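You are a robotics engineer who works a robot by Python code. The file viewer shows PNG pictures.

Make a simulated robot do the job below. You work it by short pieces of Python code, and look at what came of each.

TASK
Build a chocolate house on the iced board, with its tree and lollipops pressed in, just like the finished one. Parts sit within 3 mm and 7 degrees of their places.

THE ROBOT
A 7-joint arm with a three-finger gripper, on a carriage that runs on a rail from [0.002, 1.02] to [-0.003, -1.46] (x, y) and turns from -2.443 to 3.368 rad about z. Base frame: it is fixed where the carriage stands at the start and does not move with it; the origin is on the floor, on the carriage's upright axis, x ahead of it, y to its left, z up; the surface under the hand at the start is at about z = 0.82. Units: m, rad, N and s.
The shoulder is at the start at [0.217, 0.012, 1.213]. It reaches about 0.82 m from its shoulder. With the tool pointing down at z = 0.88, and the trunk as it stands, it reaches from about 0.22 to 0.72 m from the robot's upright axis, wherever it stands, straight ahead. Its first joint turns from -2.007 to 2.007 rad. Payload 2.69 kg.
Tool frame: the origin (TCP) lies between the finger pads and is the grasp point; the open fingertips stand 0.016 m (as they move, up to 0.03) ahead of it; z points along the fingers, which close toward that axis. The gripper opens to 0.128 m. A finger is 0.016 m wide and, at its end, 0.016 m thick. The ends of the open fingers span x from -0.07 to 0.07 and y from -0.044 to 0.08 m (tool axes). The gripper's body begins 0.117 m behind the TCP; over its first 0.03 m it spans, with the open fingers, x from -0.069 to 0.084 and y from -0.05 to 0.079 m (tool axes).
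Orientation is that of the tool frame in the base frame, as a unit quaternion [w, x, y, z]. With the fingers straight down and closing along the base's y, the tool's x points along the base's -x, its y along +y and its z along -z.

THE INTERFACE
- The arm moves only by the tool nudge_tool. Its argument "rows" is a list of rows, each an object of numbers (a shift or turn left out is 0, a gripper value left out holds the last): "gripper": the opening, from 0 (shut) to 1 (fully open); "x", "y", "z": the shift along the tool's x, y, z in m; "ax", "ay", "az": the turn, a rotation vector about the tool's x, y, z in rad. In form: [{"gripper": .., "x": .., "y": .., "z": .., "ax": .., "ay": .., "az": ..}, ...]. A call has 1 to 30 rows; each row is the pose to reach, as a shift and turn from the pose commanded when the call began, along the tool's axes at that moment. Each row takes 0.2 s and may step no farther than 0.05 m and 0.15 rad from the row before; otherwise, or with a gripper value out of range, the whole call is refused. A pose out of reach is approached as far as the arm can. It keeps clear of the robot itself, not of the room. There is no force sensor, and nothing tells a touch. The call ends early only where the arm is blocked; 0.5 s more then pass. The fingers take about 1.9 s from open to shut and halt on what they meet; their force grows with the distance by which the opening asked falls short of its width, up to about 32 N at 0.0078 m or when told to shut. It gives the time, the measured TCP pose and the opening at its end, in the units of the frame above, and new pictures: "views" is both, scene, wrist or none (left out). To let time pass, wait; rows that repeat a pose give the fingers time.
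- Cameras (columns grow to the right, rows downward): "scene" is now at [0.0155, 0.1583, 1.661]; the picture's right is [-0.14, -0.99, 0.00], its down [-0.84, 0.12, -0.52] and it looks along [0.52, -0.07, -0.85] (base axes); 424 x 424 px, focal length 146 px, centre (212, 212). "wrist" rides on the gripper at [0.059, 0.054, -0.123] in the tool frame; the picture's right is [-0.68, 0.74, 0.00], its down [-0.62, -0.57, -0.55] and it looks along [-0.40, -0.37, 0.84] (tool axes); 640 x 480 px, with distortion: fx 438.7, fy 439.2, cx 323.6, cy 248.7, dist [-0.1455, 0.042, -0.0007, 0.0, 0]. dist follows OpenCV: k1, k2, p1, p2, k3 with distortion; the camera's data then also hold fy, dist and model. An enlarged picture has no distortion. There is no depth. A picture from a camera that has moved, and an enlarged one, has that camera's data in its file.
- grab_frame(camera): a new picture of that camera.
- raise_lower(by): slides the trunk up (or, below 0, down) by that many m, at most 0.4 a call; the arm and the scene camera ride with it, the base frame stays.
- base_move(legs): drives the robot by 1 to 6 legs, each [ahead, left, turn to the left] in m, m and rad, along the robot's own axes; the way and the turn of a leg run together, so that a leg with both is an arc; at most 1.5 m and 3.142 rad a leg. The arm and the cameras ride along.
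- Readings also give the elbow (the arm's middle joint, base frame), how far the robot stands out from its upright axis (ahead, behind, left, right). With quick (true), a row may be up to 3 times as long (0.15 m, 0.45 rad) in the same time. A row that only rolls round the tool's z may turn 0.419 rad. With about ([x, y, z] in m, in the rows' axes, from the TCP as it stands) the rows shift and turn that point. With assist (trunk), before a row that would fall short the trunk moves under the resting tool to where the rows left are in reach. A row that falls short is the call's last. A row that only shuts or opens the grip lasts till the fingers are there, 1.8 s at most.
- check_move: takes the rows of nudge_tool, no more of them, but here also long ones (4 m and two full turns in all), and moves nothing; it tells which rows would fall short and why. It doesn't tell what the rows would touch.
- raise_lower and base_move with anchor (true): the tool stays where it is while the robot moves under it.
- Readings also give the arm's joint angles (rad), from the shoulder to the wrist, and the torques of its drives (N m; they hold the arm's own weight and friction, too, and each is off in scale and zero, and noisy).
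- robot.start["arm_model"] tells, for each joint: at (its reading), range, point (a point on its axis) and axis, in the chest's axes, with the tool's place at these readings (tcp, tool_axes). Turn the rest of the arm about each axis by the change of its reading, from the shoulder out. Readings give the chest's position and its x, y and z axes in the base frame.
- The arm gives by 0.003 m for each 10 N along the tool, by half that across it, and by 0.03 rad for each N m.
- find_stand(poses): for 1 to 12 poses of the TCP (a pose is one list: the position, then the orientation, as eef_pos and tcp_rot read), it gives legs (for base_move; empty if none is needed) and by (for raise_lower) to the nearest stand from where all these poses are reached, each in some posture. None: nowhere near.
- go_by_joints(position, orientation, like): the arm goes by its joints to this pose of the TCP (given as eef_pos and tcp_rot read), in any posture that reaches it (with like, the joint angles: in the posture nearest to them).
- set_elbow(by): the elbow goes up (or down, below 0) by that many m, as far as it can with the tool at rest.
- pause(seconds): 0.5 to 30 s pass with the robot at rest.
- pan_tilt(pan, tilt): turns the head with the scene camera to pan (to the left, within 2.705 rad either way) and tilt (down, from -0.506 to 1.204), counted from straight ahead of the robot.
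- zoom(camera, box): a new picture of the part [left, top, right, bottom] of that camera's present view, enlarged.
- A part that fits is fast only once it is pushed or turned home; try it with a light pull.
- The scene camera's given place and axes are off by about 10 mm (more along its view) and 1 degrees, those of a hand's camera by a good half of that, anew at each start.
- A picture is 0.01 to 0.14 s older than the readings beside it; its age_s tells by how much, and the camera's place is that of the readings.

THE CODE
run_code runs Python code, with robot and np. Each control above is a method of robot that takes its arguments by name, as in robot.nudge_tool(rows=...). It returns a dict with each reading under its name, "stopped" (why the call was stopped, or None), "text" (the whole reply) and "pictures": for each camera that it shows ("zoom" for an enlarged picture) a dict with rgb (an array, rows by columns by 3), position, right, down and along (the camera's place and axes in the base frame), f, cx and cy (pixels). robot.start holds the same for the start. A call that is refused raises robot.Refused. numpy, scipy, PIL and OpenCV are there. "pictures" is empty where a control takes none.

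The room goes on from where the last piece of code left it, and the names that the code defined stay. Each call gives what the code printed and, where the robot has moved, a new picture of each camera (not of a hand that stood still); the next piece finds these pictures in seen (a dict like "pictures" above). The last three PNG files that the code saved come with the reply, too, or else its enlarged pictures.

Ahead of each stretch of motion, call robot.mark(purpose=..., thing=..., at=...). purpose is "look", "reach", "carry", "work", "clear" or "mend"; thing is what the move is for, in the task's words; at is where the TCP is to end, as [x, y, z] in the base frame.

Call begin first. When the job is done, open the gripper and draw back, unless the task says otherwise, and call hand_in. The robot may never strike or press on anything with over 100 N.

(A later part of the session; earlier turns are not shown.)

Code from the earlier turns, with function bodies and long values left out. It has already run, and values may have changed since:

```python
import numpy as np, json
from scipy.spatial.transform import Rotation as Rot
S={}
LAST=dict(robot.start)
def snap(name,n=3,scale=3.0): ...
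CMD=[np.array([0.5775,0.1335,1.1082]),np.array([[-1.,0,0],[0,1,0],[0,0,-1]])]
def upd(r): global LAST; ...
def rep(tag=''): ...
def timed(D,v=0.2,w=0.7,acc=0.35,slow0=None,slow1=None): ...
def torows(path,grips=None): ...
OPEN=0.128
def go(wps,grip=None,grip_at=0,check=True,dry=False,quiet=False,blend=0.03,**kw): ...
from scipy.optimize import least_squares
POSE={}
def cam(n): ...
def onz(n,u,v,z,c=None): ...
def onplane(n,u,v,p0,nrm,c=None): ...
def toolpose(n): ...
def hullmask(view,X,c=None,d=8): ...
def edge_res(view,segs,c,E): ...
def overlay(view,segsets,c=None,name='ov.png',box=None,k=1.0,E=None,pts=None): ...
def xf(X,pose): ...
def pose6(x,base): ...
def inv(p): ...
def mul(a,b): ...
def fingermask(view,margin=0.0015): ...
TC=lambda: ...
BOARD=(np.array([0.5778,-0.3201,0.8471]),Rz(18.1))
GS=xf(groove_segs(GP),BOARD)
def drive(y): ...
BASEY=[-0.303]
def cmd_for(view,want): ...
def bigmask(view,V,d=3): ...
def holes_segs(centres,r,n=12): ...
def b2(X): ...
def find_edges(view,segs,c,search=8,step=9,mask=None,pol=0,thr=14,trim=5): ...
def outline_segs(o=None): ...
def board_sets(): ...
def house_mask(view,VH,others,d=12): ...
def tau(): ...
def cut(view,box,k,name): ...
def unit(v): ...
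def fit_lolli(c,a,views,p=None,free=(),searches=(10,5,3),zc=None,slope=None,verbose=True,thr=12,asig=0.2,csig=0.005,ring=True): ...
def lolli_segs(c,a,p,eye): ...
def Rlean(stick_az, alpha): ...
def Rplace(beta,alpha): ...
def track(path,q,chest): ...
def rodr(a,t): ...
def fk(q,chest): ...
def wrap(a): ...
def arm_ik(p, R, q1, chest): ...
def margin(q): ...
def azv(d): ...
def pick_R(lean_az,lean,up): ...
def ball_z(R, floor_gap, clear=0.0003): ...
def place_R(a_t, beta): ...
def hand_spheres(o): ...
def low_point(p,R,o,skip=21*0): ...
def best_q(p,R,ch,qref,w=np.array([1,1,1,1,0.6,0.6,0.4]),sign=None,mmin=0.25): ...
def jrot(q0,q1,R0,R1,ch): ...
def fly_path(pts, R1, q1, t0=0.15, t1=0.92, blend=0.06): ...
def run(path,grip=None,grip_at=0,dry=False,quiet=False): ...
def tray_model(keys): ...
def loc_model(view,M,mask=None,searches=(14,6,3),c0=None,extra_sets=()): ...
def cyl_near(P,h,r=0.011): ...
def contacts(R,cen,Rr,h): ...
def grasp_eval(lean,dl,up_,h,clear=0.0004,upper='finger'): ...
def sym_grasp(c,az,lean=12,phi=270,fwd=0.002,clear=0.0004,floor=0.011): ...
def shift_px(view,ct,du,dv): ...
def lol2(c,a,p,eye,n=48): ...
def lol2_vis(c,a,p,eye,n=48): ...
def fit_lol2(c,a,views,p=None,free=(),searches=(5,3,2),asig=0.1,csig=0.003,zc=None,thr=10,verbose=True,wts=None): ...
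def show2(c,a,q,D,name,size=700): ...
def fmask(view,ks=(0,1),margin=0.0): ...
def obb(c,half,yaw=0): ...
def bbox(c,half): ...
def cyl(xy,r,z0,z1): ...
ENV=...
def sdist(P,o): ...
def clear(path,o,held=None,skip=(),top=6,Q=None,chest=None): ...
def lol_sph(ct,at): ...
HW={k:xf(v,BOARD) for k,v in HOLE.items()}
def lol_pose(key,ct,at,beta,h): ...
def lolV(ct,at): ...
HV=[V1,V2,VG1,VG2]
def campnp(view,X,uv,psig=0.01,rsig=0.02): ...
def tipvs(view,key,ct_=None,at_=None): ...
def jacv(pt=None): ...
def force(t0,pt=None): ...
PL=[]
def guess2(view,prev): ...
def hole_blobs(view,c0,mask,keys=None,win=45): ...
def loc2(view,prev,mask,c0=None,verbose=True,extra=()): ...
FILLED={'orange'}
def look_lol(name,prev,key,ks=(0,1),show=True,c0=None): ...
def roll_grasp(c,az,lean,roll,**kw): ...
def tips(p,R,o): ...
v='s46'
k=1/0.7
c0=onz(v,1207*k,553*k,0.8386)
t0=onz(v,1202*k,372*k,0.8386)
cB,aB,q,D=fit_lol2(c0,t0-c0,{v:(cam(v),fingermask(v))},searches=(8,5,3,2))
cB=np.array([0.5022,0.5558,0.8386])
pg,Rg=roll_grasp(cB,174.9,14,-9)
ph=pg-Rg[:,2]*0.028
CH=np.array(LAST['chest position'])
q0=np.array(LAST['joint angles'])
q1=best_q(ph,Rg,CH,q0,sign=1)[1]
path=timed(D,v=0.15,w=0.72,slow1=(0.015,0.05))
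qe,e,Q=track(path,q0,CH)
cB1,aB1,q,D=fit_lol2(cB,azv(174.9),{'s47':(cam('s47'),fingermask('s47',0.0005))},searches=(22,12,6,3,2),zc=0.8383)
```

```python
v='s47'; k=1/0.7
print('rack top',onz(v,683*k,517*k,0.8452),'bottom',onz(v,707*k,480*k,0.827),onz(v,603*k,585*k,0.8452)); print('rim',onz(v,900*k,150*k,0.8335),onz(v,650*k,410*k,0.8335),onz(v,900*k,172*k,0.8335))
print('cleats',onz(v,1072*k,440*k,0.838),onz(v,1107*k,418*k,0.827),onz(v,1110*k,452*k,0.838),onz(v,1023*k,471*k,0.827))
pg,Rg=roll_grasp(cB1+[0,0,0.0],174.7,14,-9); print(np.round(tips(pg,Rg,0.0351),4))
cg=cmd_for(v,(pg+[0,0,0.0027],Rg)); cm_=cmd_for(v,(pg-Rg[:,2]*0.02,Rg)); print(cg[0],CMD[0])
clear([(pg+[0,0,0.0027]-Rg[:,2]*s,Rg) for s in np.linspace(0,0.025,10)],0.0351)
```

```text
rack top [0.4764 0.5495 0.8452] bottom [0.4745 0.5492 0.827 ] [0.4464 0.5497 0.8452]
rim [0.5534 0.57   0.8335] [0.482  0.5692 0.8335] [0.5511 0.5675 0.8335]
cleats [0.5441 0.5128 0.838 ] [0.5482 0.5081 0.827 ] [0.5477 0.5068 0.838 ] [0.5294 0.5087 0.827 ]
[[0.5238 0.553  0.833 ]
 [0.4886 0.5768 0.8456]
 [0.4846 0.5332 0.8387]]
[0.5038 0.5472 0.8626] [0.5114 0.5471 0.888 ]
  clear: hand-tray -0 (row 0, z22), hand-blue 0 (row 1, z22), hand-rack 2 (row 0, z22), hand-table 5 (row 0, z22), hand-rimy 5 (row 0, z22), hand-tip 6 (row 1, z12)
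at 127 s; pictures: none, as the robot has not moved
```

```python
off=np.array([0.0015,0,0.0023])
cg=cmd_for(v,(pg+off,Rg)); cm_=cmd_for(v,(pg+off-Rg[:,2]*0.018,Rg))
go([(cm_[0],cm_[1],0.005),cg],grip=0.032,v=0.04,slow1=(0.006,0.015)); snap('s48')
t=toolpose('s48'); ci=xf(cB1,inv((pg+off,Rg))); ai=Rg.T@aB1
c8,a8,q,D=fit_lol2(ci,ai,{'s48':(TC(),fmask('s48',(0,1),0.0003))},searches=(14,8,4,3,2)); print(ci*1e3,ai); show2(c8,a8,q,D,'a.png',600); cut('s48',(600,300,1500,1100),1,'b.png')
```

```text
go t 128.5 eef [0.5061 0.5492 0.8612] eef-cmd mm [ 0.8  2.  -1. ] rot deg [-0.07 -0.5  -0.11] open 0.0321 stopped None
   q [-0.168, -0.192, 1.079, 1.728, 0.339, 0.627, 1.401] tau [0.43, 0.34, -13.48, -2.37, 0.22, 0.33, -0.04] base [0.0014, 0.3274, 0.015] chest [0.0008, 0.3304, 1.2351]
n 202 med 0.34 c [ 0.03  0.84 25.86] a [ 0.0018 -0.97    0.2431] az -89.9 el 14.1 tip [  0.11 -38.67  35.76] sd [0.08 0.09 0.24 0.12 0.14] 
[-0.4966  1.5187 25.4979] [-0.0012 -0.9691  0.2468]
at 129 s; pictures: scene, wrist, a.png, b.png
```

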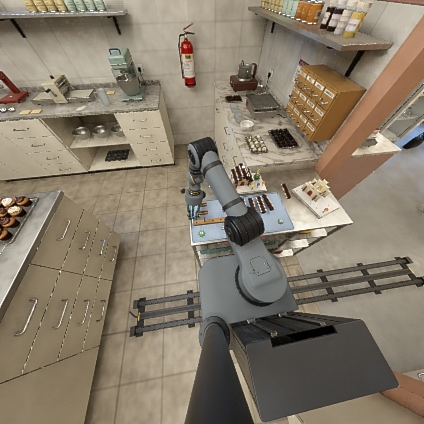

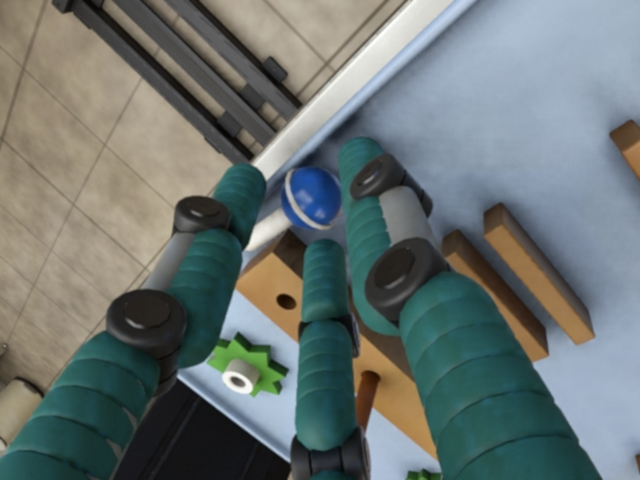

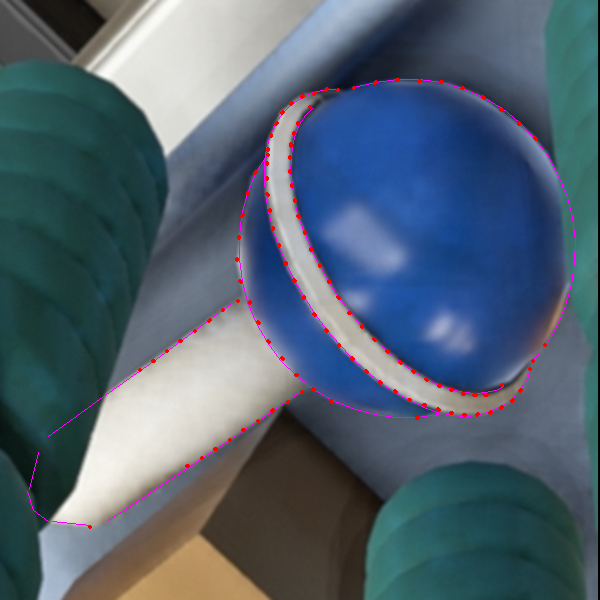

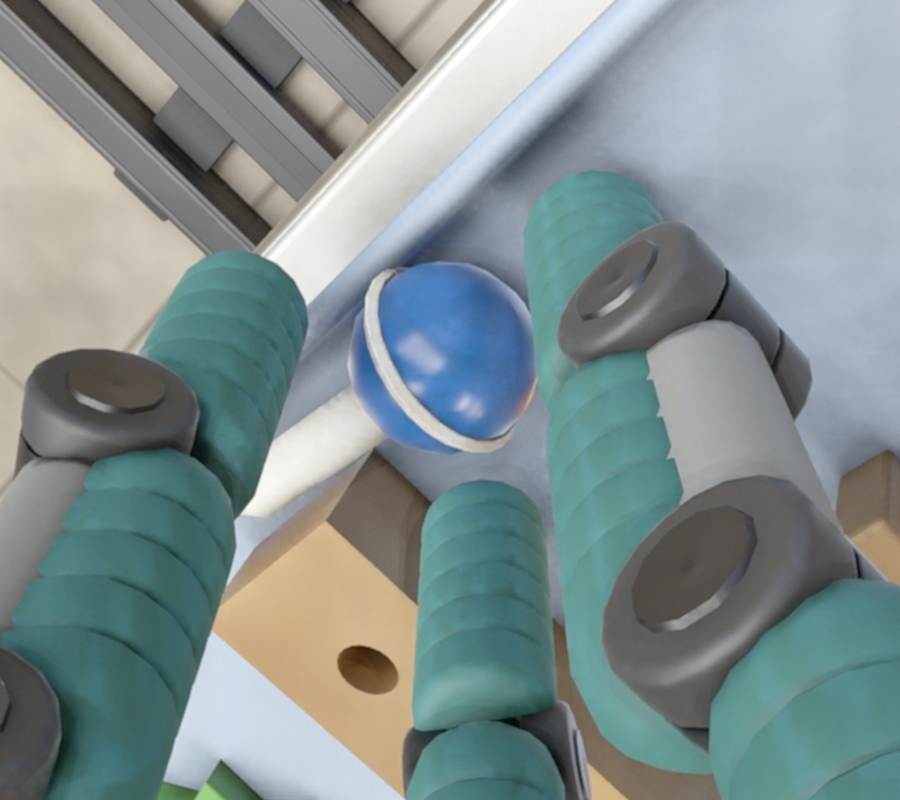

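```python
pn=CMD[0]+[-0.0003,0,-0.0020]
path=[((CMD[0]+pn)/2,CMD[1]),(pn,CMD[1]),(pn,CMD[1]),(pn,CMD[1]),(pn,CMD[1]),(pn,CMD[1])]
tau0=tau()
r=robot.nudge_tool(rows=torows(path,[0.028/OPEN,None,None,0.0145/OPEN,None,None])); CMD[0]=pn; upd(r); rep('close'); print(force(tau0)); snap('s49')
ci=np.array([0,0,0.023]); 
for el in (14,19,24):
    c9,a9,q,D=fit_lol2(ci,[0,-np.cos(np.radians(el)),np.sin(np.radians(el))],{'s49':(TC(),fmask('s49',(0,1),0.0))},searches=(10,6,4,3,2))
show2(c9,a9,q,D,'a.png',600); cut('s49',(600,300,1500,1100),1,'b.png')
```

```text
close t 130.3 eef [0.5043 0.5501 0.86  ] eef-cmd mm [-0.7  2.9 -0.2] rot deg [-0.07 -0.5  -0.11] open 0.0244 stopped None
   q [-0.168, -0.194, 1.084, 1.728, 0.346, 0.62, 1.4] tau [0.37, 0.3, -13.4, -2.25, 0.13, 0.47, -0.04] base [0.0014, 0.3274, 0.015] chest [0.0007, 0.3304, 1.2351]
[ 0.4  0.2 -0.3]
n 173 med 0.41 c [-0.72 -0.32 23.89] a [-0.0132 -0.9692  0.246 ] az -90.8 el 14.2 tip [ -1.25 -39.79  33.91] sd [0.09 0.12 0.28 0.13 0.15] 
n 173 med 0.41 c [-0.72 -0.32 23.89] a [-0.0133 -0.9692  0.2461] az -90.8 el 14.2 tip [ -1.26 -39.79  33.91] sd [0.09 0.12 0.28 0.13 0.15] 
n 114 med 0.51 c [-0.91 -0.28 24.06] a [-0.0959 -0.8915  0.4428] az -96.1 el 26.3 tip [ -4.82 -36.59  42.09] sd [0.1  0.12 0.3  0.19 0.23]
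at 130 s; pictures: scene, wrist, a.png, b.png
```

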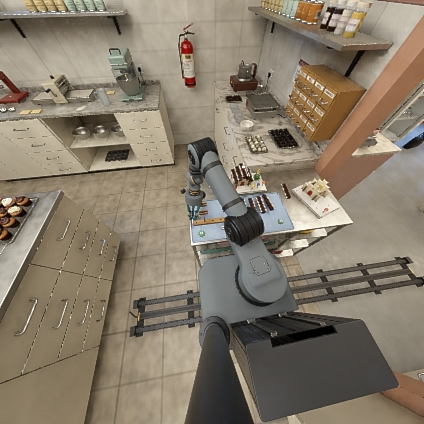

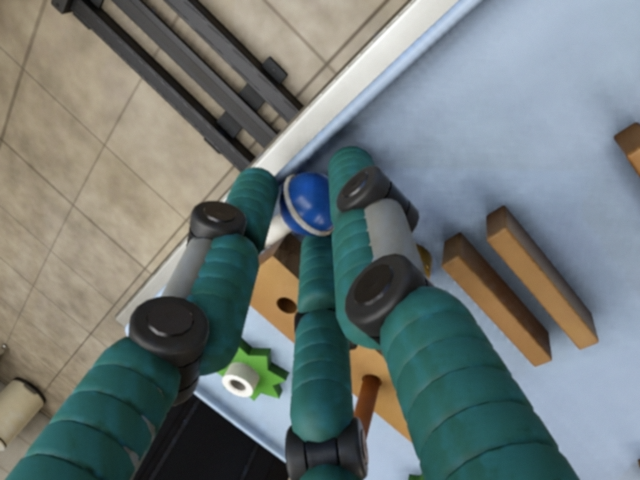

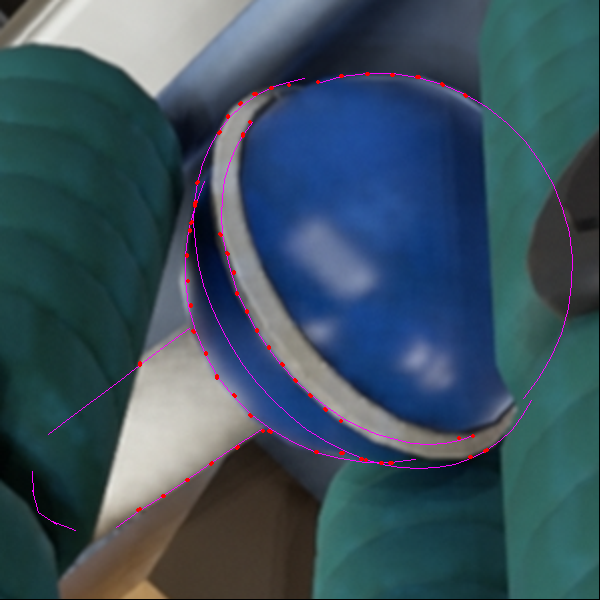

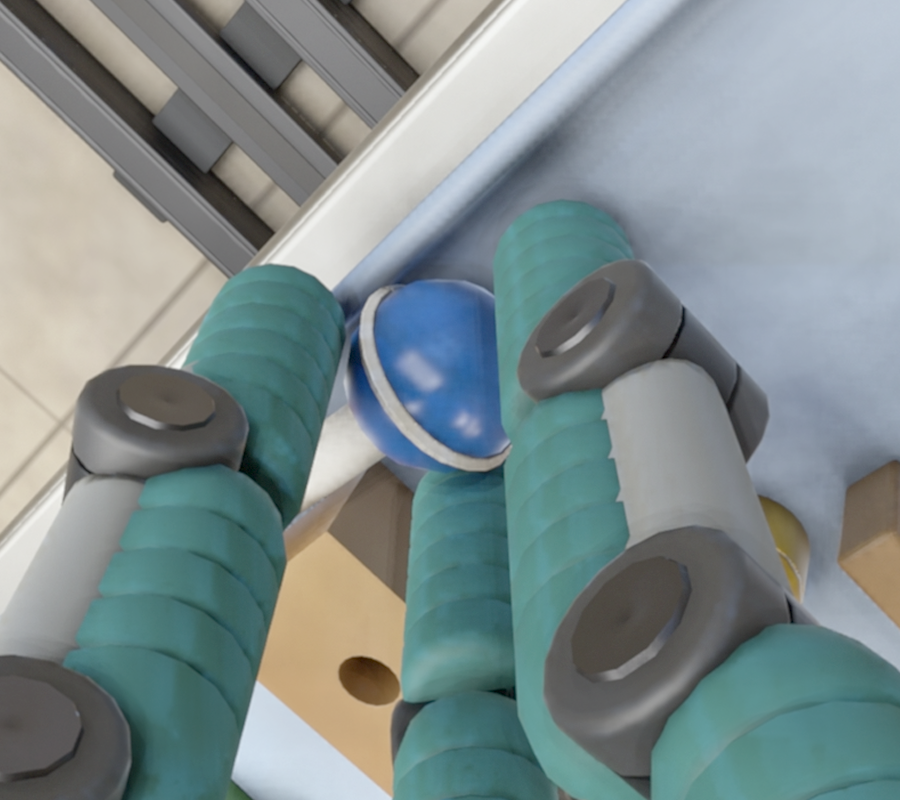

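```python
c9,a9,q,D=fit_lol2(ci,[0,-0.97,0.243],{'s49':(TC(),fmask('s49',(0,1),0.0))},searches=(6,4,3,2))
m=fingermask('s45')
for X in HV+PL: m|=hullmask('s45',X,d=25)
POSE.pop('s45',None); E=loc2('s45',None,m,c0=cam('s45')); overlay('s45',[s for s,_ in board_sets()],E=E,name='a.png',k=0.5)
co=HW['orange']+[0,0,0.033]; dn=np.array([0,0,-1.])
for vs in (['s45'],['s44'],['s44','s45']):
    c_,a_,q,D=fit_lol2(co,dn,{v:(cam(v),fmask(v,(0,1),0.0005)) for v in vs},searches=(8,5,3,2),verbose=False); print(vs,np.round((c_-HW['orange'])*1e3,2),np.round(np.degrees(a_[:2]),2))
show2(c_,a_,q,D,'b.png',600)
for v in ('s40','s43','s44'):
    t=toolpose(v); print(v,xf(c_,inv(t))*1e3,t[1].T@a_, t[1].T@dn)
```

```text
n 172 med 0.4 c [-0.71 -0.31 23.86] a [-0.013  -0.9693  0.2455] az -90.8 el 14.2 tip [ -1.24 -39.79  33.86] sd [0.09 0.12 0.28 0.14 0.15] 
blobs 1 shift [-1.1 -1.3  1. ] res 0.0
loc n 87 med 0.11 inl 0.98 tool [ 0.468  -0.1892  0.9564] -cmd [-2.02  0.83  1.4 ] deg [-0.26 -0.26 -0.  ] vs readings [-0.9 -1.5  0.8] sd [0.28 0.21 0.24]
['s45'] [-0.94 -4.18 29.52] [-0.25 -0.29]
['s44'] [-0.18 -1.21 32.28] [-0.05  1.08]
['s44', 's45'] [-0.14 -0.69 32.61] [0.   1.54]
s40 [-0.74   -0.6018 23.3425] [-0.002  -0.9551  0.2964] [-0.0103 -0.9471  0.3208]
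s43 [-0.558  -0.7696 23.2393] [ 0.0007 -0.9554  0.2952] [-0.0076 -0.9475  0.3196]
s44 [-0.9962 -0.3352 21.9241] [ 0.0016 -0.9555  0.2951] [-0.0067 -0.9476  0.3195]
at 130 s; pictures: a.png, b.png
```

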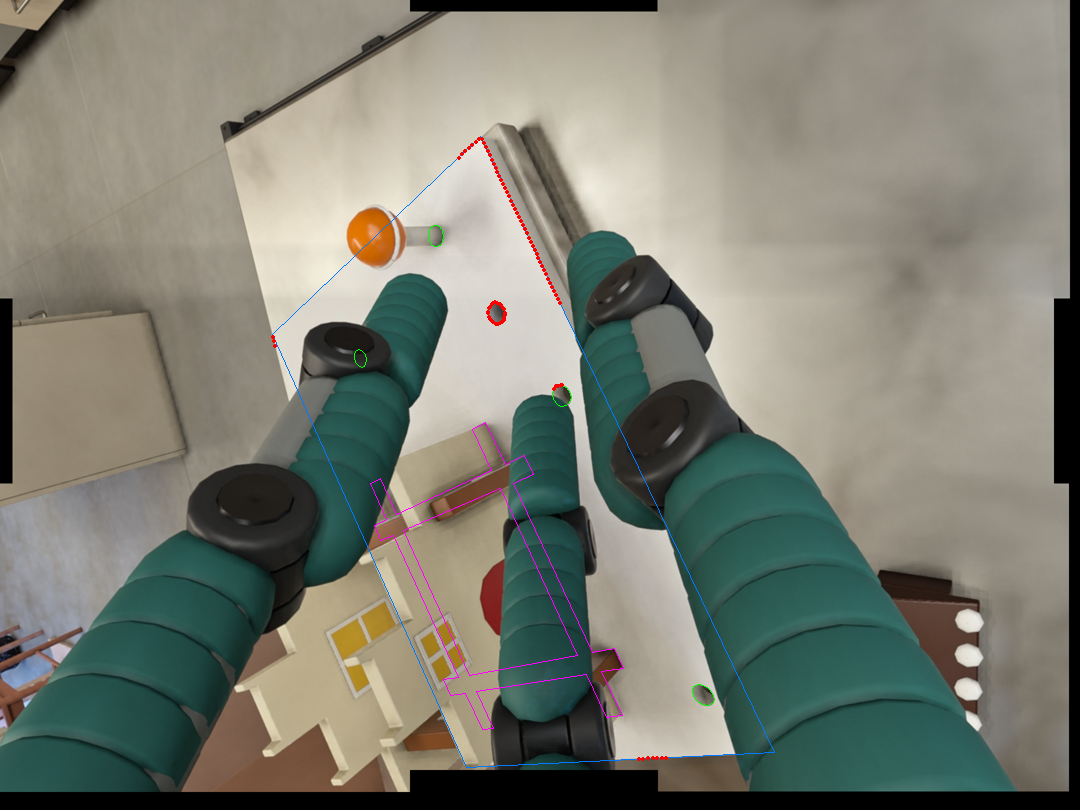

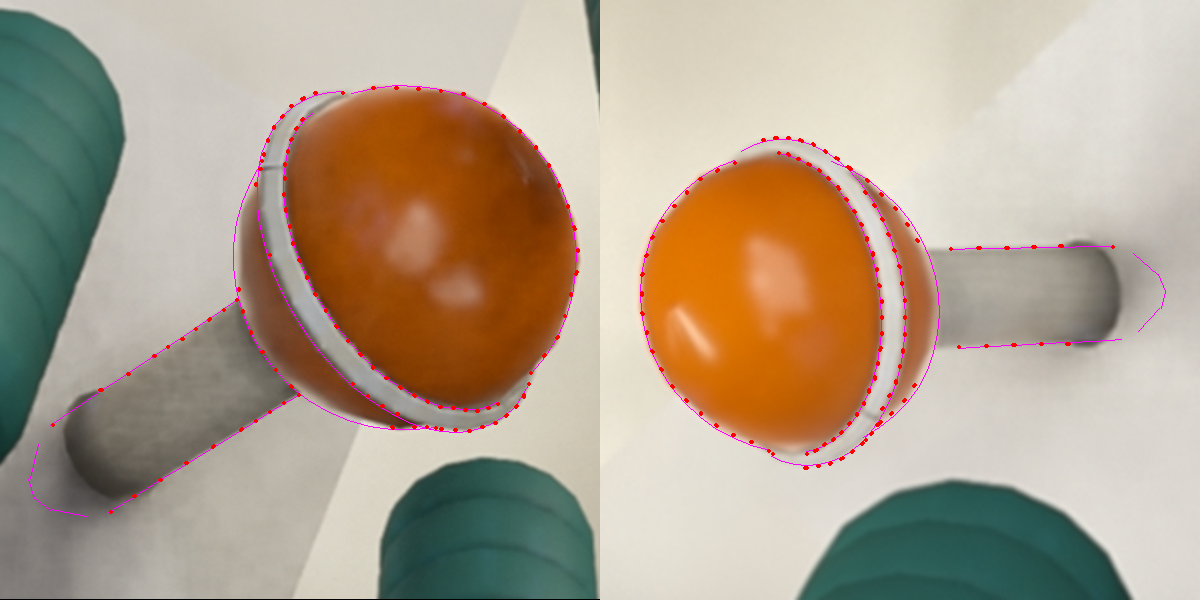

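```python
ct=np.array([-0.0003,0.00005,0.0229]); at=unit([-0.003,-0.970,0.243])
del ENV['blue']
CH=np.array(LAST['chest position']); q0=np.array(LAST['joint angles'])
for yb in(-0.35,-0.28,-0.2):
  for beta in(92,100):
    ch=CH+[0,yb-0.327,0]; p,R=lol_pose('blue',ct,at,beta,-0.0075); b=best_q(p,R,ch,q0,sign=1); print(yb,beta,np.round(b[1],2),b[0].round(2),margin(b[1]).round(2)); clear([(p,R)],0.036,Q=[b[1]],chest=ch,top=5)
```

```text
-0.35 92 [-0.6  -0.23  1.67  1.24 -1.32  1.8  -2.29] 2.23 0.71
  clear: hand-orange 11 (row 0, z22), hand-board 13 (row 0, z22), hand-orange_s 20 (row 0, z22), hand-walls 33 (row 0, z22), hand-table 36 (row 0, z22)
-0.35 100 [-0.8  -0.01  1.63  1.45 -1.41  1.63 -2.11] 2.15 0.89
  clear: hand-orange 8 (row 0, z22), hand-board 13 (row 0, z22), hand-orange_s 17 (row 0, z22), hand-walls 35 (row 0, z22), hand-table 36 (row 0, z22)
-0.28 92 [-0.6  -0.08  1.62  1.52 -1.4   1.59 -2.04] 2.05 0.96
  clear: hand-orange 11 (row 0, z22), hand-board 13 (row 0, z22), hand-orange_s 20 (row 0, z22), hand-walls 33 (row 0, z22), hand-table 36 (row 0, z22)
-0.28 100 [-0.6  -0.16  1.61  1.67 -1.45  1.49 -1.88] 2.01 0.89
  clear: hand-orange 8 (row 0, z22), hand-board 13 (row 0, z22), hand-orange_s 17 (row 0, z22), hand-walls 35 (row 0, z22), hand-table 36 (row 0, z22)
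-0.2 92 [-0.4  -0.17  1.61  1.71 -1.51  1.47 -1.83] 1.96 0.86
  clear: hand-orange 11 (row 0, z22), hand-board 13 (row 0, z22), hand-orange_s 20 (row 0, z22), hand-walls 33 (row 0, z22), hand-table 36 (row 0, z22)
-0.2 100 [-0.4  -0.24  1.62  1.85 -1.6   1.41 -1.65] 1.97 0.72
  clear: hand-orange 8 (row 0, z22), hand-board 13 (row 0, z22), hand-orange_s 17 (row 0, z22), hand-walls 35 (row 0, z22), hand-table 36 (row 0, z22)
at 130 s; pictures: none, as the robot has not moved
```

```python
YB=-0.22; dy=YB-LAST['robot x, y, heading'][1]; ch2=CH+[0,dy,0]
p1,R1=lol_pose('blue',ct,at,98,0.004); q1=best_q(p1,R1,ch2,q0,sign=1)[1]; print(p1,q1)
fr=0.48; qm=q0+(q1-q0)*fr; Rm=jrot(q0,q1,CMD[1],R1,CH)(fr); p0=CMD[0].copy()
pm=np.array([0.495,0.47,0.975])
D=fly_path([(*(p0+[0,-0.002,0.09]),0.04),pm],Rm,qm,t0=0.25,t1=1.0)
path=timed(D,v=0.2,w=0.72,slow0=(0.015,0.05))
run(path,dry=True); qe,e,Q=track(path,q0,CH); H=lol_sph(ct,at); clear(path,0.0244,H,Q=Q,chest=CH,top=8); clear(path[4:],0.0244,H,top=4)
clear([(pm+[0,y,0],Rm) for y in np.linspace(0,dy,40)],0.0244,H)
```

```text
[ 0.448  -0.2576  0.897 ] [-0.4    -0.2848  1.5723  1.8152 -1.502   1.4261 -1.751 ]
21 rows; every row is in reach | my ik err 0.0 end q [-0.29 -0.22  1.27  0.98 -0.91  2.07 -0.75] min|q6| 0.64 margin 0.79 max step [0.01 0.01 0.05 0.07 0.1  0.11 0.16]
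  clear: held-rack -2 (row 0, z30), held-tray 4 (row 0, z23), hand-tray 5 (row 0, z21), held-rimy 5 (row 0, z23), hand-tip 6 (row 0, z11), hand-rack 6 (row 0, z21), hand-rimy 8 (row 0, z21), held-table 9 (row 0, z23)
  clear: held-trunk 29 (row 5, z32), hand-tip 39 (row 0, z21), held-tip 39 (row 0, z23), hand-trunk 40 (row 13, z21)
  clear: hand-trunk 45 (row 0, z21), held-trunk 48 (row 0, z23), hand-fin 64 (row 20, z-127), hand-red 71 (row 13, z21), held-red 77 (row 12, z23), hand-B1 90 (row 17, z21)
at 130 s; pictures: scene, wrist
```

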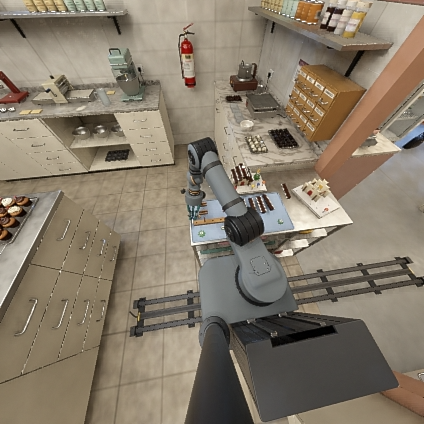

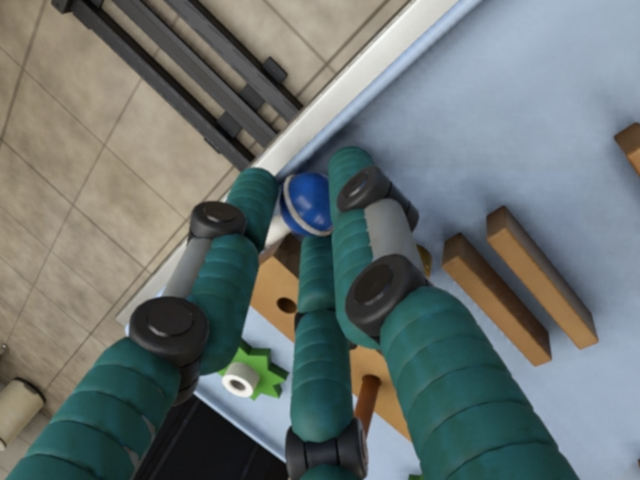

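```python
pe,_=lol_pose('blue',ct,at,98,-0.0075)
robot.mark(purpose='carry',thing='blue lollipop',at=[round(float(x),4) for x in pe])
D=fly_path([(*(p0+[0,0,0.09]),0.04),pm],Rm,qm,t0=0.25,t1=1.0)
path=timed(D,v=0.2,w=0.72,slow0=(0.015,0.05)); run(path)
drive(BASEY[0]+dy); snap('s50'); cut('s50',(0,0,2160,1620),0.5,'b.png')
c2,a2,q,D=fit_lol2(c9,a9,{'s50':(TC(),fmask('s50',(0,1),0.0))},searches=(6,4,3,2)); show2(c2,a2,q,D,'a.png',500)
```

```text
run t 135.0 eef [0.4924 0.4732 0.9754] eef-cmd mm [-2.6  3.2  0.4] rot deg [-0.49 -0.54 -0.32] open 0.0244 stopped None
   q [-0.291, -0.209, 1.262, 0.993, -0.909, 2.063, -0.738] tau [0.59, 0.22, -14.74, -3.78, -0.36, 0.74, -0.09] base [0.0014, 0.3274, 0.015] chest [0.0005, 0.3303, 1.2351]
drive t 138.2 eef [ 0.4928 -0.0711  0.9758] eef-cmd mm [-2.6  3.2  0.8] rot deg [-0.46 -0.43 -0.48] open 0.0244 stopped None
   q [-0.291, -0.209, 1.262, 0.991, -0.909, 2.063, -0.738] tau [0.57, 0.24, -14.99, -3.45, -0.36, 0.69, -0.03] base [-0.0003, -0.2074, 0.019] chest [-0.0013, -0.2128, 1.2342]
n 161 med 0.49 c [-1.14 -0.67 24.99] a [-0.0063 -0.9721  0.2346] az -90.4 el 13.6 tip [ -1.4  -40.26  34.55] sd [0.1  0.13 0.3  0.14 0.16]
at 138 s; pictures: scene, wrist, b.png, a.png
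```

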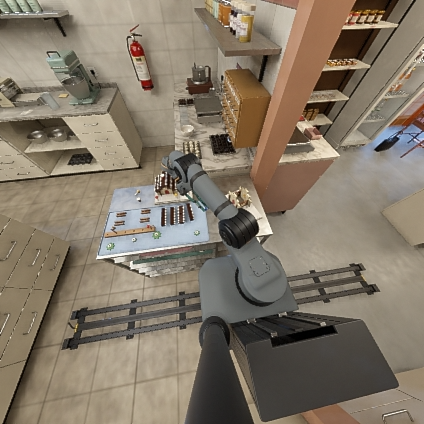

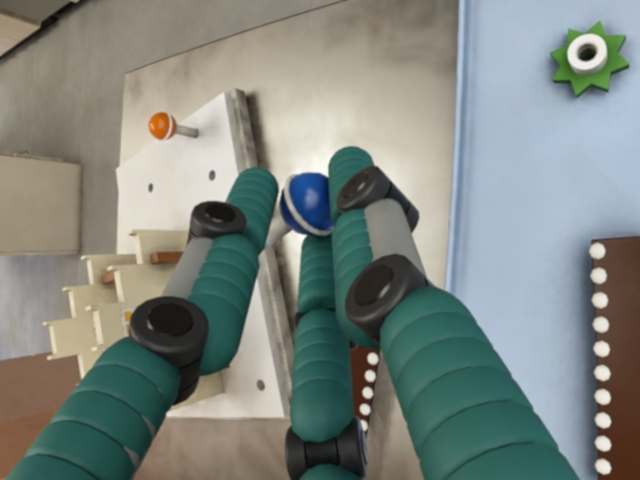

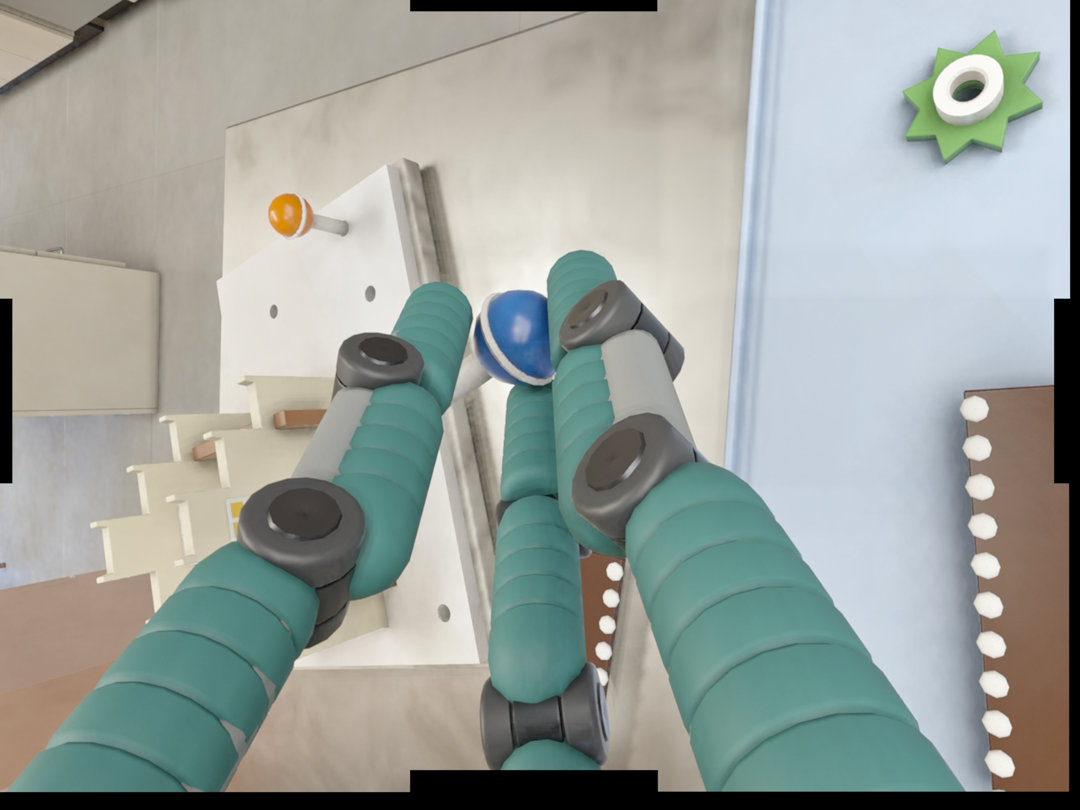

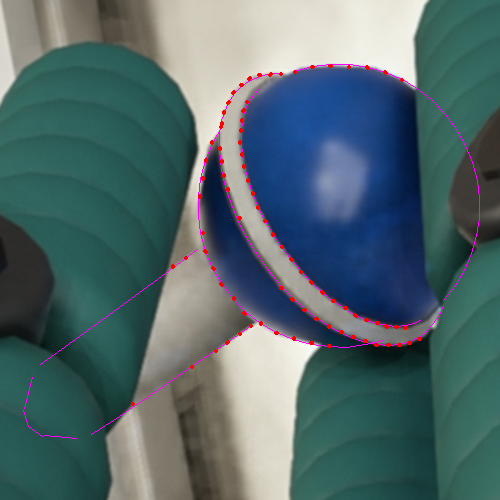

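```python
m=house_mask('s50',lolV(ct,at),HV+PL,d=14)
POSE.pop('s50',None); c0=campnp('s50',np.array([HW['blue'],HW['tree'],HW['red']]),np.array([(740,587),(547,623),(888,1226)],float),psig=0.003,rsig=0.004)
E=loc2('s50',None,m,c0=c0); overlay('s50',[s for s,_ in board_sets()],E=E,name='a.png',k=0.5)
off=toolpose('s50')[0]-CMD[0]+np.array([0.0012,-0.0018,0.0012]); print(off)
CH=np.array(LAST['chest position']); q0=np.array(LAST['joint angles'])
p1,R1=lol_pose('blue',ct,at,98,0.005); q1=best_q(p1,R1,CH,q0,sign=1)[1]; R1c=Rot.from_rotvec(np.radians([0.25,0.45,0.3])).as_matrix()@R1
D=fly_path([(*(p1-off+[0,0.005,0.05]),0.05),p1-off],R1c,q1,t0=0.0,t1=0.85)
path=timed(D,v=0.2,w=0.72,slow1=(0.02,0.05))
run(path,dry=True); qe,e,Q=track(path,q0,CH); clear(path,0.0244,H,Q=Q,chest=CH,top=8)
```

```text
pnp [-1.3 -2.3  0. ] [-0.01 -0.07 -0.03] [ 0.3 -0.2 -0.1  0.3 -0.2 -0.1]
blobs 3 shift [-0.2  0.  -0. ] res 0.3
loc n 174 med 0.16 inl 0.99 tool [ 0.491  -0.0736  0.9766] -cmd [-4.39  0.74  1.64] deg [-0.38 -0.67 -0.45] vs readings [-2.3 -1.9  0.3] sd [0.39 0.11 0.19]
[-0.0032 -0.0011  0.0028]
22 rows; every row is in reach | my ik err 0.0 end q [-0.27 -0.47  1.57  1.78 -1.44  1.43 -1.8 ] min|q6| 1.43 margin 0.68 max step [0.01 0.02 0.04 0.07 0.05 0.05 0.08]
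  clear: held-board 2 (row 21, z32), hand-orange 15 (row 21, z21), held-orange 23 (row 21, z23), hand-board 25 (row 21, z21), hand-orange_s 25 (row 21, z21), held-table 26 (row 21, z32), held-orange_s 36 (row 21, z23), hand-walls 36 (row 21, z21)
at 138 s; pictures: scene, wrist, a.png
```

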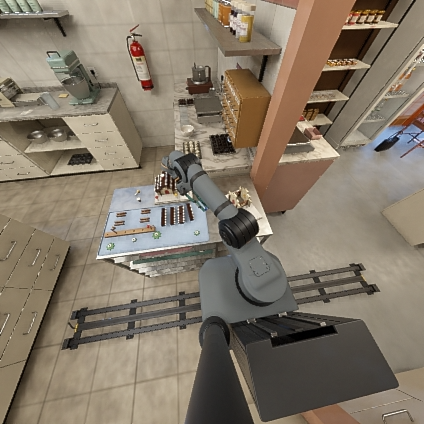

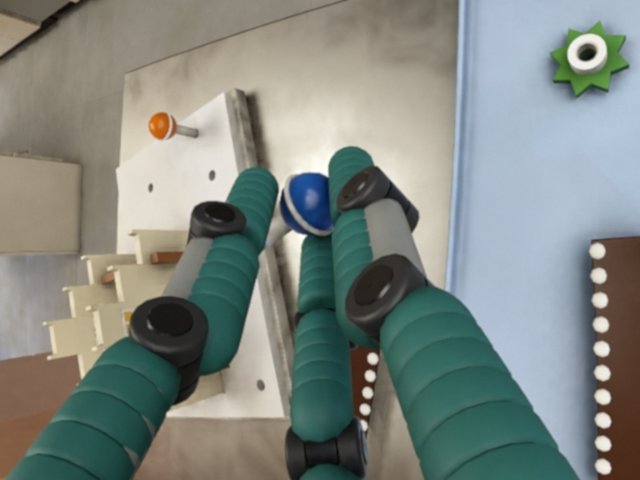

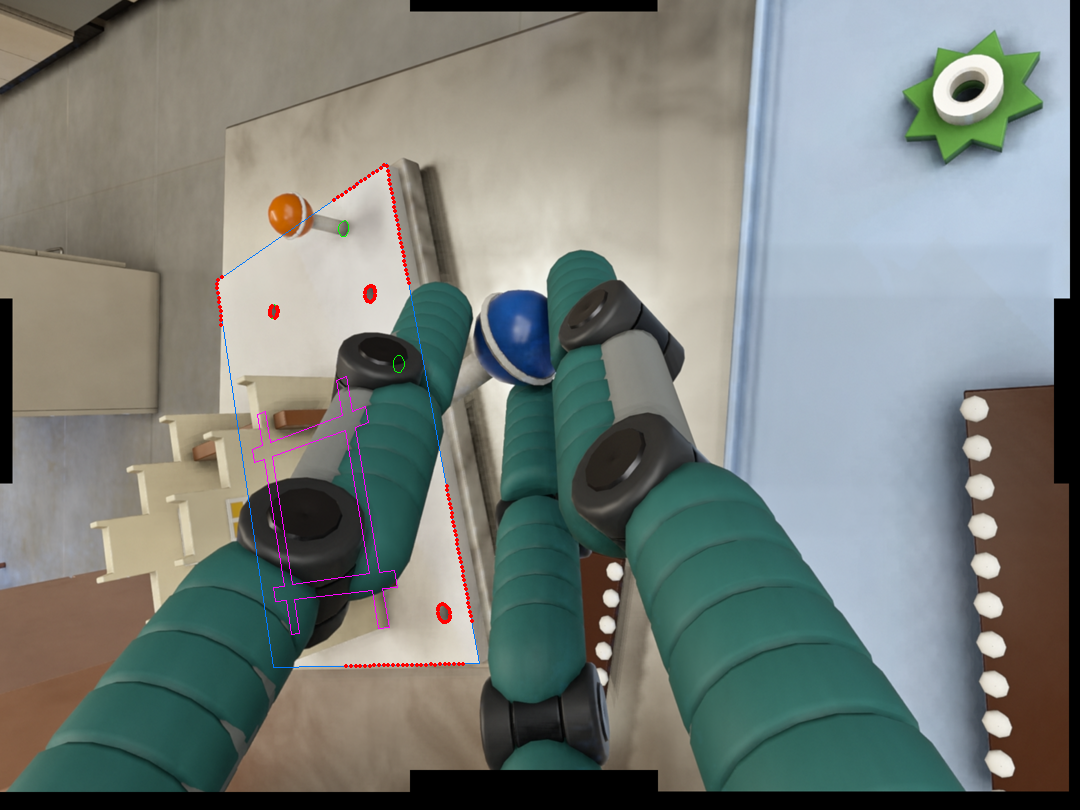

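```python
run(path)
d,c2,a2=look_lol('s51','s50','blue',c0=mul((p1,R1),TC()))
```

```text
run t 143.2 eef [ 0.4478 -0.2549  0.8957] eef-cmd mm [-3.4  1.6  0.5] rot deg [-0.33 -0.32 -0.66] open 0.0244 stopped None
   q [-0.281, -0.438, 1.569, 1.789, -1.443, 1.433, -1.791] tau [0.18, 0.81, -10.72, 1.36, 0.44, 1.73, -0.05] base [-0.0003, -0.2079, 0.019] chest [-0.0007, -0.2129, 1.2349]
blobs 2 shift [ 0.3 -1.1  1.3] res 0.5
loc n 152 med 0.11 inl 0.93 tool [ 0.4488 -0.2583  0.9   ] -cmd [-2.3  -1.79  4.89] deg [ 0.04 -0.06 -0.73] vs readings [ 0.2 -3.6  4.6] sd [0.12 0.15 0.33]
tip-hole mm [ 0.41 -0.51  6.92] ball-hole [ 0.68 -0.72 47.62] tilt deg [-0.4  0.3]
n 164 med 0.38 c [-1.08 -0.7  24.83] a [-0.005  -0.9743  0.2254] az -90.3 el 13.0 tip [ -1.28 -40.38  34.01] sd [0.1  0.13 0.29 0.13 0.15]
at 143 s; pictures: scene, wrist, b.png, a.png
```

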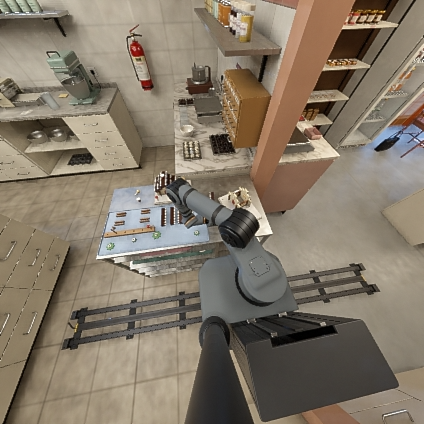

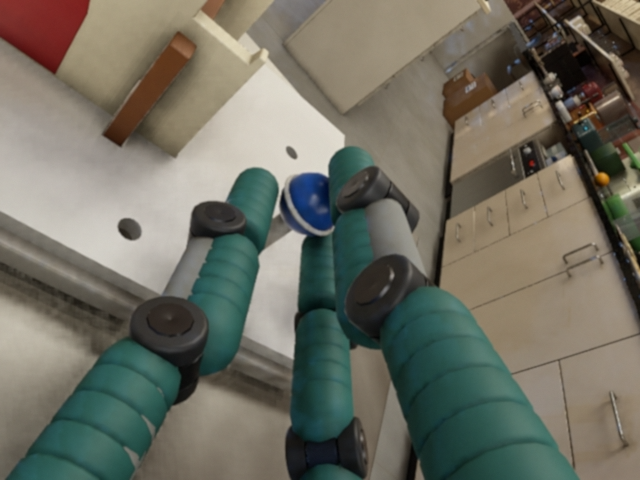

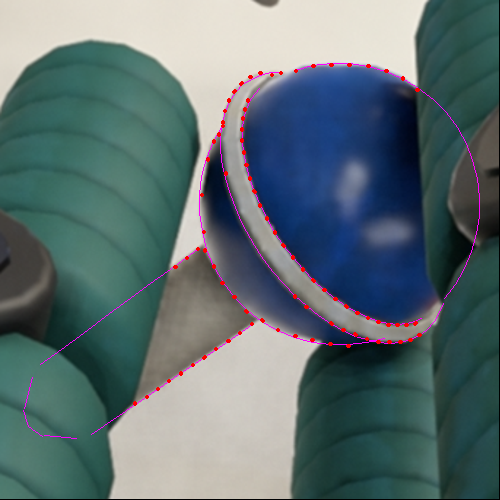

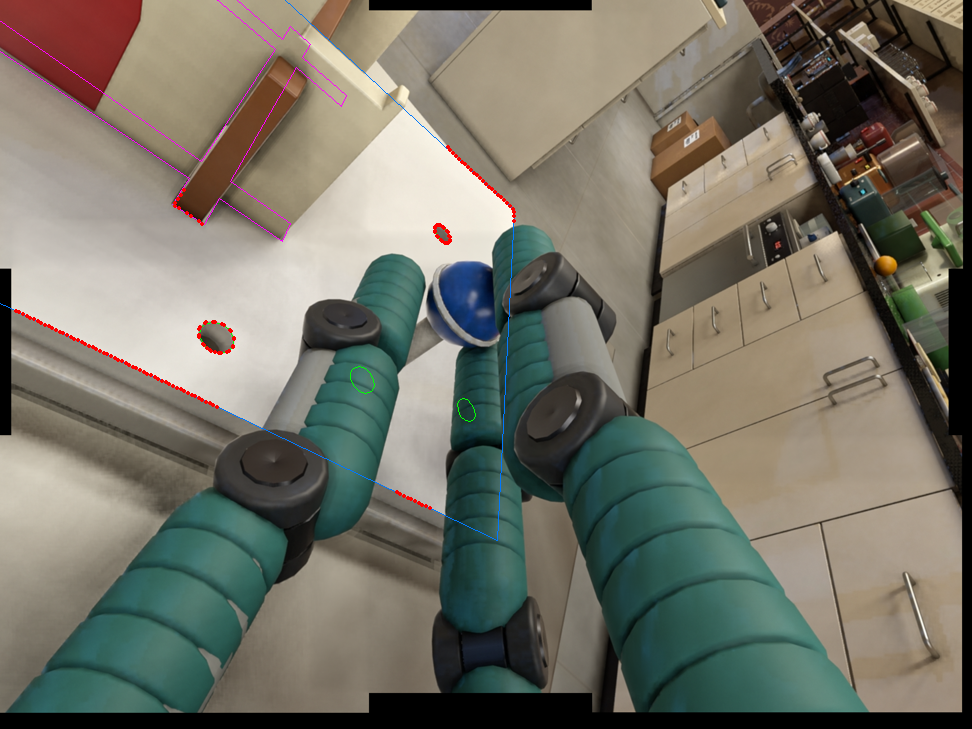

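```python
gb=b2(GS.reshape(-1,3)).reshape(-1,2,3)*1e3
print(np.round(gb[:,:,:2],1).reshape(-1,4).tolist())
mid=gb.mean(1); FRONT=GS[(mid[:,1]>45)&(np.abs(gb[:,0,1]-gb[:,1,1])<1)]
def loc3(view,c0,held,searches=(8,5,3),verbose=True,front=None):
    POSE[view]=c0; mf=bigmask(view,held); mh=house_mask(view,held,HV+PL,d=6); POSE.pop(view); cp=cam(view); x=np.zeros(6); t0=mul(c0,inv(TC())); tr=mul(cp,inv(TC())); get=lambda x:mul(pose6(x,t0),TC())
    for X in PL: mf|=hullmask(view,X,c0,d=6)
    hs=holes_segs([P for k,P in HW.items() if k not in FILLED],0.0045,16)
    for sr in searches:
        D=[(sg,find_edges(view,sg,get(x),search=sr,mask=m,pol=pol,thr=16)) for sg,pol,m in[(hs,'h',mh),(xf(outline_segs(),BOARD),0,mh),(FRONT if front is None else front,0,mf)]]
        def res(x):
            t=pose6(x,t0); return np.concatenate([edge_res(view,sg,get(x),E) for sg,E in D if len(E)]+[(t[0]-tr[0])/0.002,Rot.from_matrix(t[1]@tr[1].T).as_rotvec()/0.003])
        sol=least_squares(res,x,loss='cauchy',f_scale=0.8,x_scale=0.001); x=sol.x
    POSE[view]=get(x); t=toolpose(view); c=S[view]['cmd']; sd=np.sqrt(np.diag(np.linalg.inv(sol.jac.T@sol.jac)))
    if verbose: print('loc3 n',len(sol.fun)-6,'med',np.median(np.abs(sol.fun[:-6])).round(2),'inl',(np.abs(sol.fun[:-6])<1.5).mean().round(2),'-cmd',np.round((t[0]-c[0])*1e3,2),'deg',np.round(np.degrees(Rot.from_matrix(t[1]@c[1].T).as_rotvec()),2),'sd',np.round(sd[:3]*1e3,2))
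    return np.concatenate([E for sg,E in D])
at=unit([-0.004,-0.972,0.234])
E=loc3('s51',cam('s51'),lolV(ct,at)); d=tipvs('s51','blue'); overlay('s51',[FRONT],E=E,name='a.png',box=(0,0,1200,1200),k=0.8)
```

```text
[[49.6, 37.7, 70.2, 37.7], [70.2, 37.7, 70.2, 46.7], [70.2, 46.7, 49.6, 46.7], [49.6, 46.7, 49.6, 58.9], [49.6, 58.9, 40.5, 58.9], [40.5, 58.9, 40.5, 46.7], [40.5, 46.7, -40.5, 46.7], [-40.5, 46.7, -40.5, 58.9], [-40.5, 58.9, -49.6, 58.9], [-49.6, 58.9, -49.6, 46.7], [-49.6, 46.7, -70.2, 46.7], [-70.2, 46.7, -70.2, 37.7], [-70.2, 37.7, -49.6, 37.7], [-49.6, 37.7, -49.6, -37.7], [-49.6, -37.7, -70.2, -37.7], [-70.2, -37.7, -70.2, -46.7], [-70.2, -46.7, -49.6, -46.7], [-49.6, -46.7, -49.6, -58.9], [-49.6, -58.9, -40.5, -58.9], [-40.5, -58.9, -40.5, -46.7], [-40.5, -46.7, 40.5, -46.7], [40.5, -46.7, 40.5, -58.9], [40.5, -58.9, 49.6, -58.9], [49.6, -58.9, 49.6, -46.7], [49.6, -46.7, 70.2, -46.7], [70.2, -46.7, 70.2, -37.7], [70.2, -37.7, 49.6, -37.7], [49.6, -37.7, 49.6, 37.7], [40.5, 37.7, 40.5, -37.7], [40.5, -37.7, -40.5, -37.7], [-40.5, -37.7, -40.5, 37.7], [-40.5, 37.7, 40.5, 37.7]]
loc3 n 221 med 0.13 inl 1.0 -cmd [-2.51 -1.87  4.74] deg [ 0.01 -0.18 -0.69] sd [0.09 0.11 0.24]
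tip-hole mm [ 0.22 -0.25  6.8 ] ball-hole [ 0.5  -0.8  47.49] tilt deg [-0.4  0.8]
at 143 s; pictures: a.png
```

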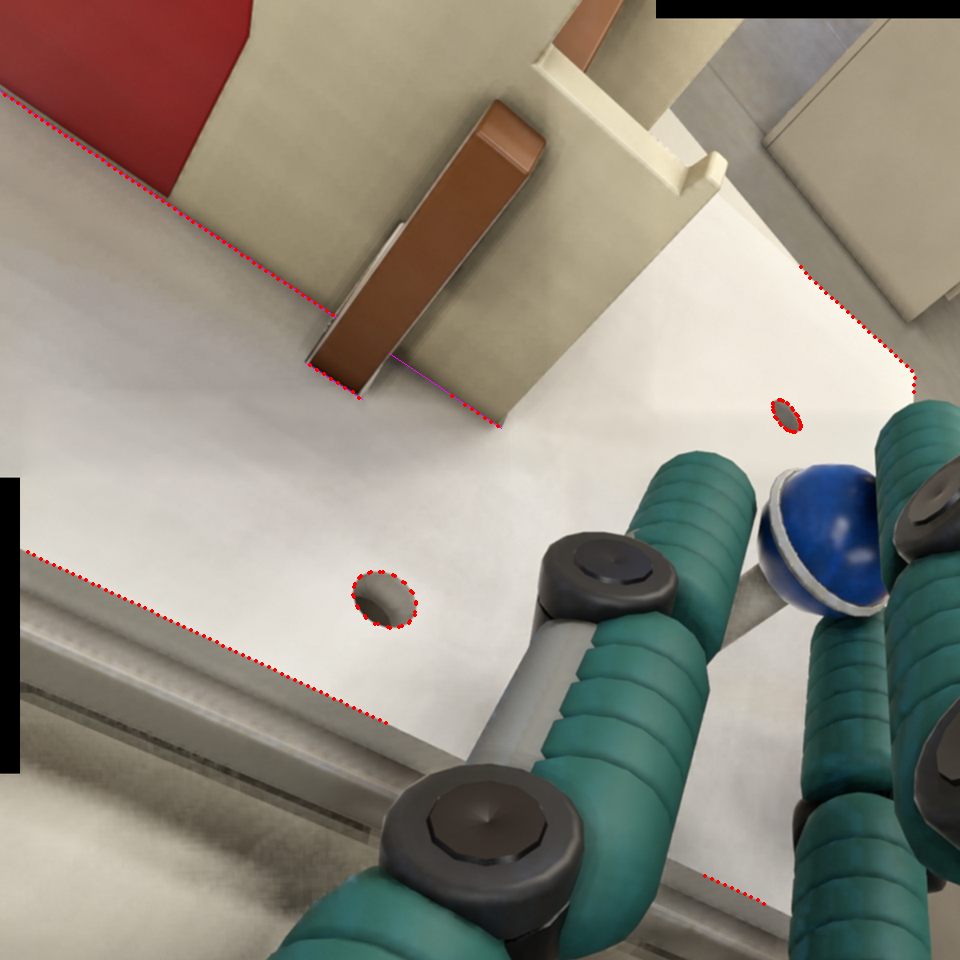

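```python
def look3(name,prev,key,show=False,front=None):
    snap(name); c0=guess2(name,prev); m=house_mask(name,lolV(ct,at),HV+PL,d=6); loc2(name,prev,m,c0=c0,verbose=False)
    E=loc3(name,cam(name),lolV(ct,at),front=front); d=tipvs(name,key)
    c2,a2,q,D=fit_lol2(ct,at,{name:(TC(),fmask(name,(0,1),0.0))},searches=(6,4,3,2)); t=toolpose(name); print('   fit world',np.round((xf(c2,t)-HW[key])*1e3,2),np.round(np.degrees((t[1]@a2)[:2]),2))
    show2(c2,a2,q,D,'b.png',400)
    return d,c2,a2
FILLED|={'blue'}; tau0=tau()
pB=CMD[0]-d+[-0.0003,0.0001,-0.0063]
go([(np.r_[pB[:2],CMD[0][2]-0.004],CMD[1],0.002),(pB,CMD[1])],v=0.015,slow1=(0.005,0.008))
print(tau()-tau0,force(tau0,ct)); d,c2,a2=look3('s52','s51','blue')
```

```text
go t 144.8 eef [ 0.4477 -0.2547  0.8838] eef-cmd mm [-2.9  1.5  1.7] rot deg [-0.33 -0.32 -0.66] open 0.0244 stopped None
   q [-0.288, -0.431, 1.611, 1.74, -1.443, 1.436, -1.798] tau [0.22, 0.54, -10.47, 1.84, 0.46, 1.57, -0.01] base [-0.0003, -0.2079, 0.019] chest [-0.0006, -0.2128, 1.2349]
[ 0.04 -0.27  0.25  0.48  0.02 -0.16  0.04] [ 0.6 -0.   0.4]
loc3 n 246 med 0.13 inl 1.0 -cmd [-2.28 -1.33  5.69] deg [-0.02 -0.15 -0.7 ] sd [0.07 0.12 0.21]
tip-hole mm [-0.09  0.62 -5.35] ball-hole [ 0.21  0.09 35.35] tilt deg [-0.4  0.8]
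n 155 med 0.4 c [-1.08 -0.75 24.9 ] a [-0.0041 -0.9749  0.2224] az -90.2 el 12.8 tip [ -1.24 -40.46  33.96] sd [0.11 0.14 0.31 0.14 0.15] 
   fit world [-0.34 -1.74 34.08] [-0.51  1.43]
at 145 s; pictures: scene, wrist, b.png
```

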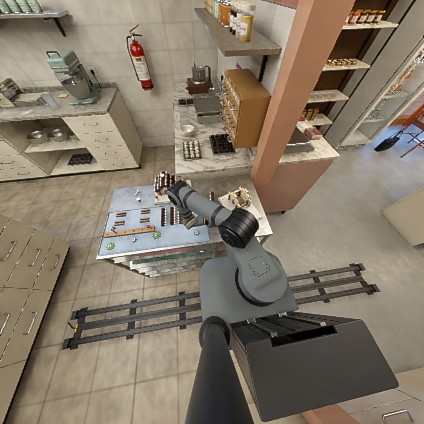

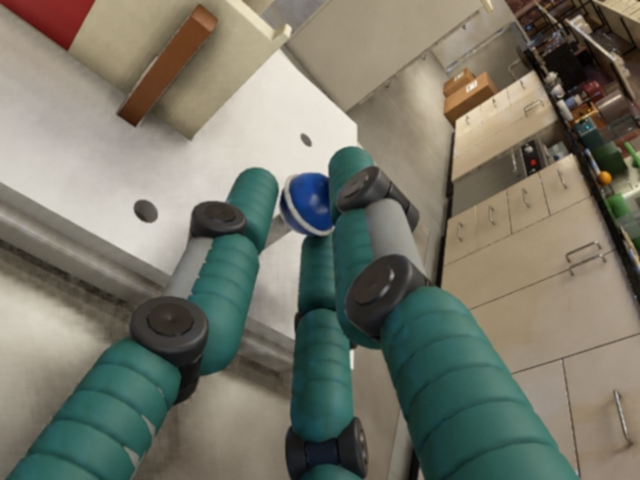

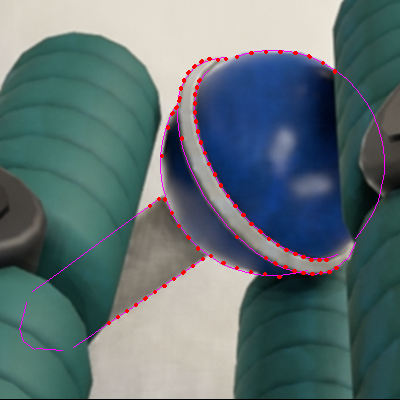

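```python
robot.mark(purpose='work',thing='blue lollipop',at=[round(float(x),4) for x in CMD[0]-[0,0,0.002]])
tau0=tau(); xy=CMD[0][:2].copy(); z52=CMD[0][2]
go([(CMD[0]-[0,0,0.0066],CMD[1])],v=0.01)
print(tau()-tau0,force(tau0,ct)); d,c2,a2=look3('s53','s52','blue')
```

```text
go t 145.8 eef [ 0.448  -0.2546  0.883 ] eef-cmd mm [-2.6  1.6  7.5] rot deg [-1.28 -0.82 -0.47] open 0.024 stopped None
   q [-0.293, -0.429, 1.637, 1.707, -1.447, 1.464, -1.81] tau [0.85, 1.67, -7.09, -0.49, 0.9, -2.53, -0.03] base [-0.0003, -0.2079, 0.019] chest [-0.0013, -0.2121, 1.2347]
[ 0.63  1.13  3.38 -2.33  0.44 -4.1  -0.02] [ 4.3  1.4 18.2]
loc3 n 253 med 0.1 inl 1.0 -cmd [-2.51 -0.46 10.56] deg [-1.04 -0.59 -0.6 ] sd [0.08 0.12 0.2 ]
tip-hole mm [ 0.06  0.68 -6.66] ball-hole [ 0.06  0.87 34.04] tilt deg [ 0.  -0.3]
n 157 med 0.39 c [-1.06 -0.66 24.9 ] a [ 0.0035 -0.977   0.2132] az -89.8 el 12.3 tip [ -0.92 -40.45  33.59] sd [0.1  0.13 0.3  0.13 0.15] 
   fit world [-0.46 -1.01 32.89] [0.27 1.  ]
at 146 s; pictures: scene, wrist, b.png
```

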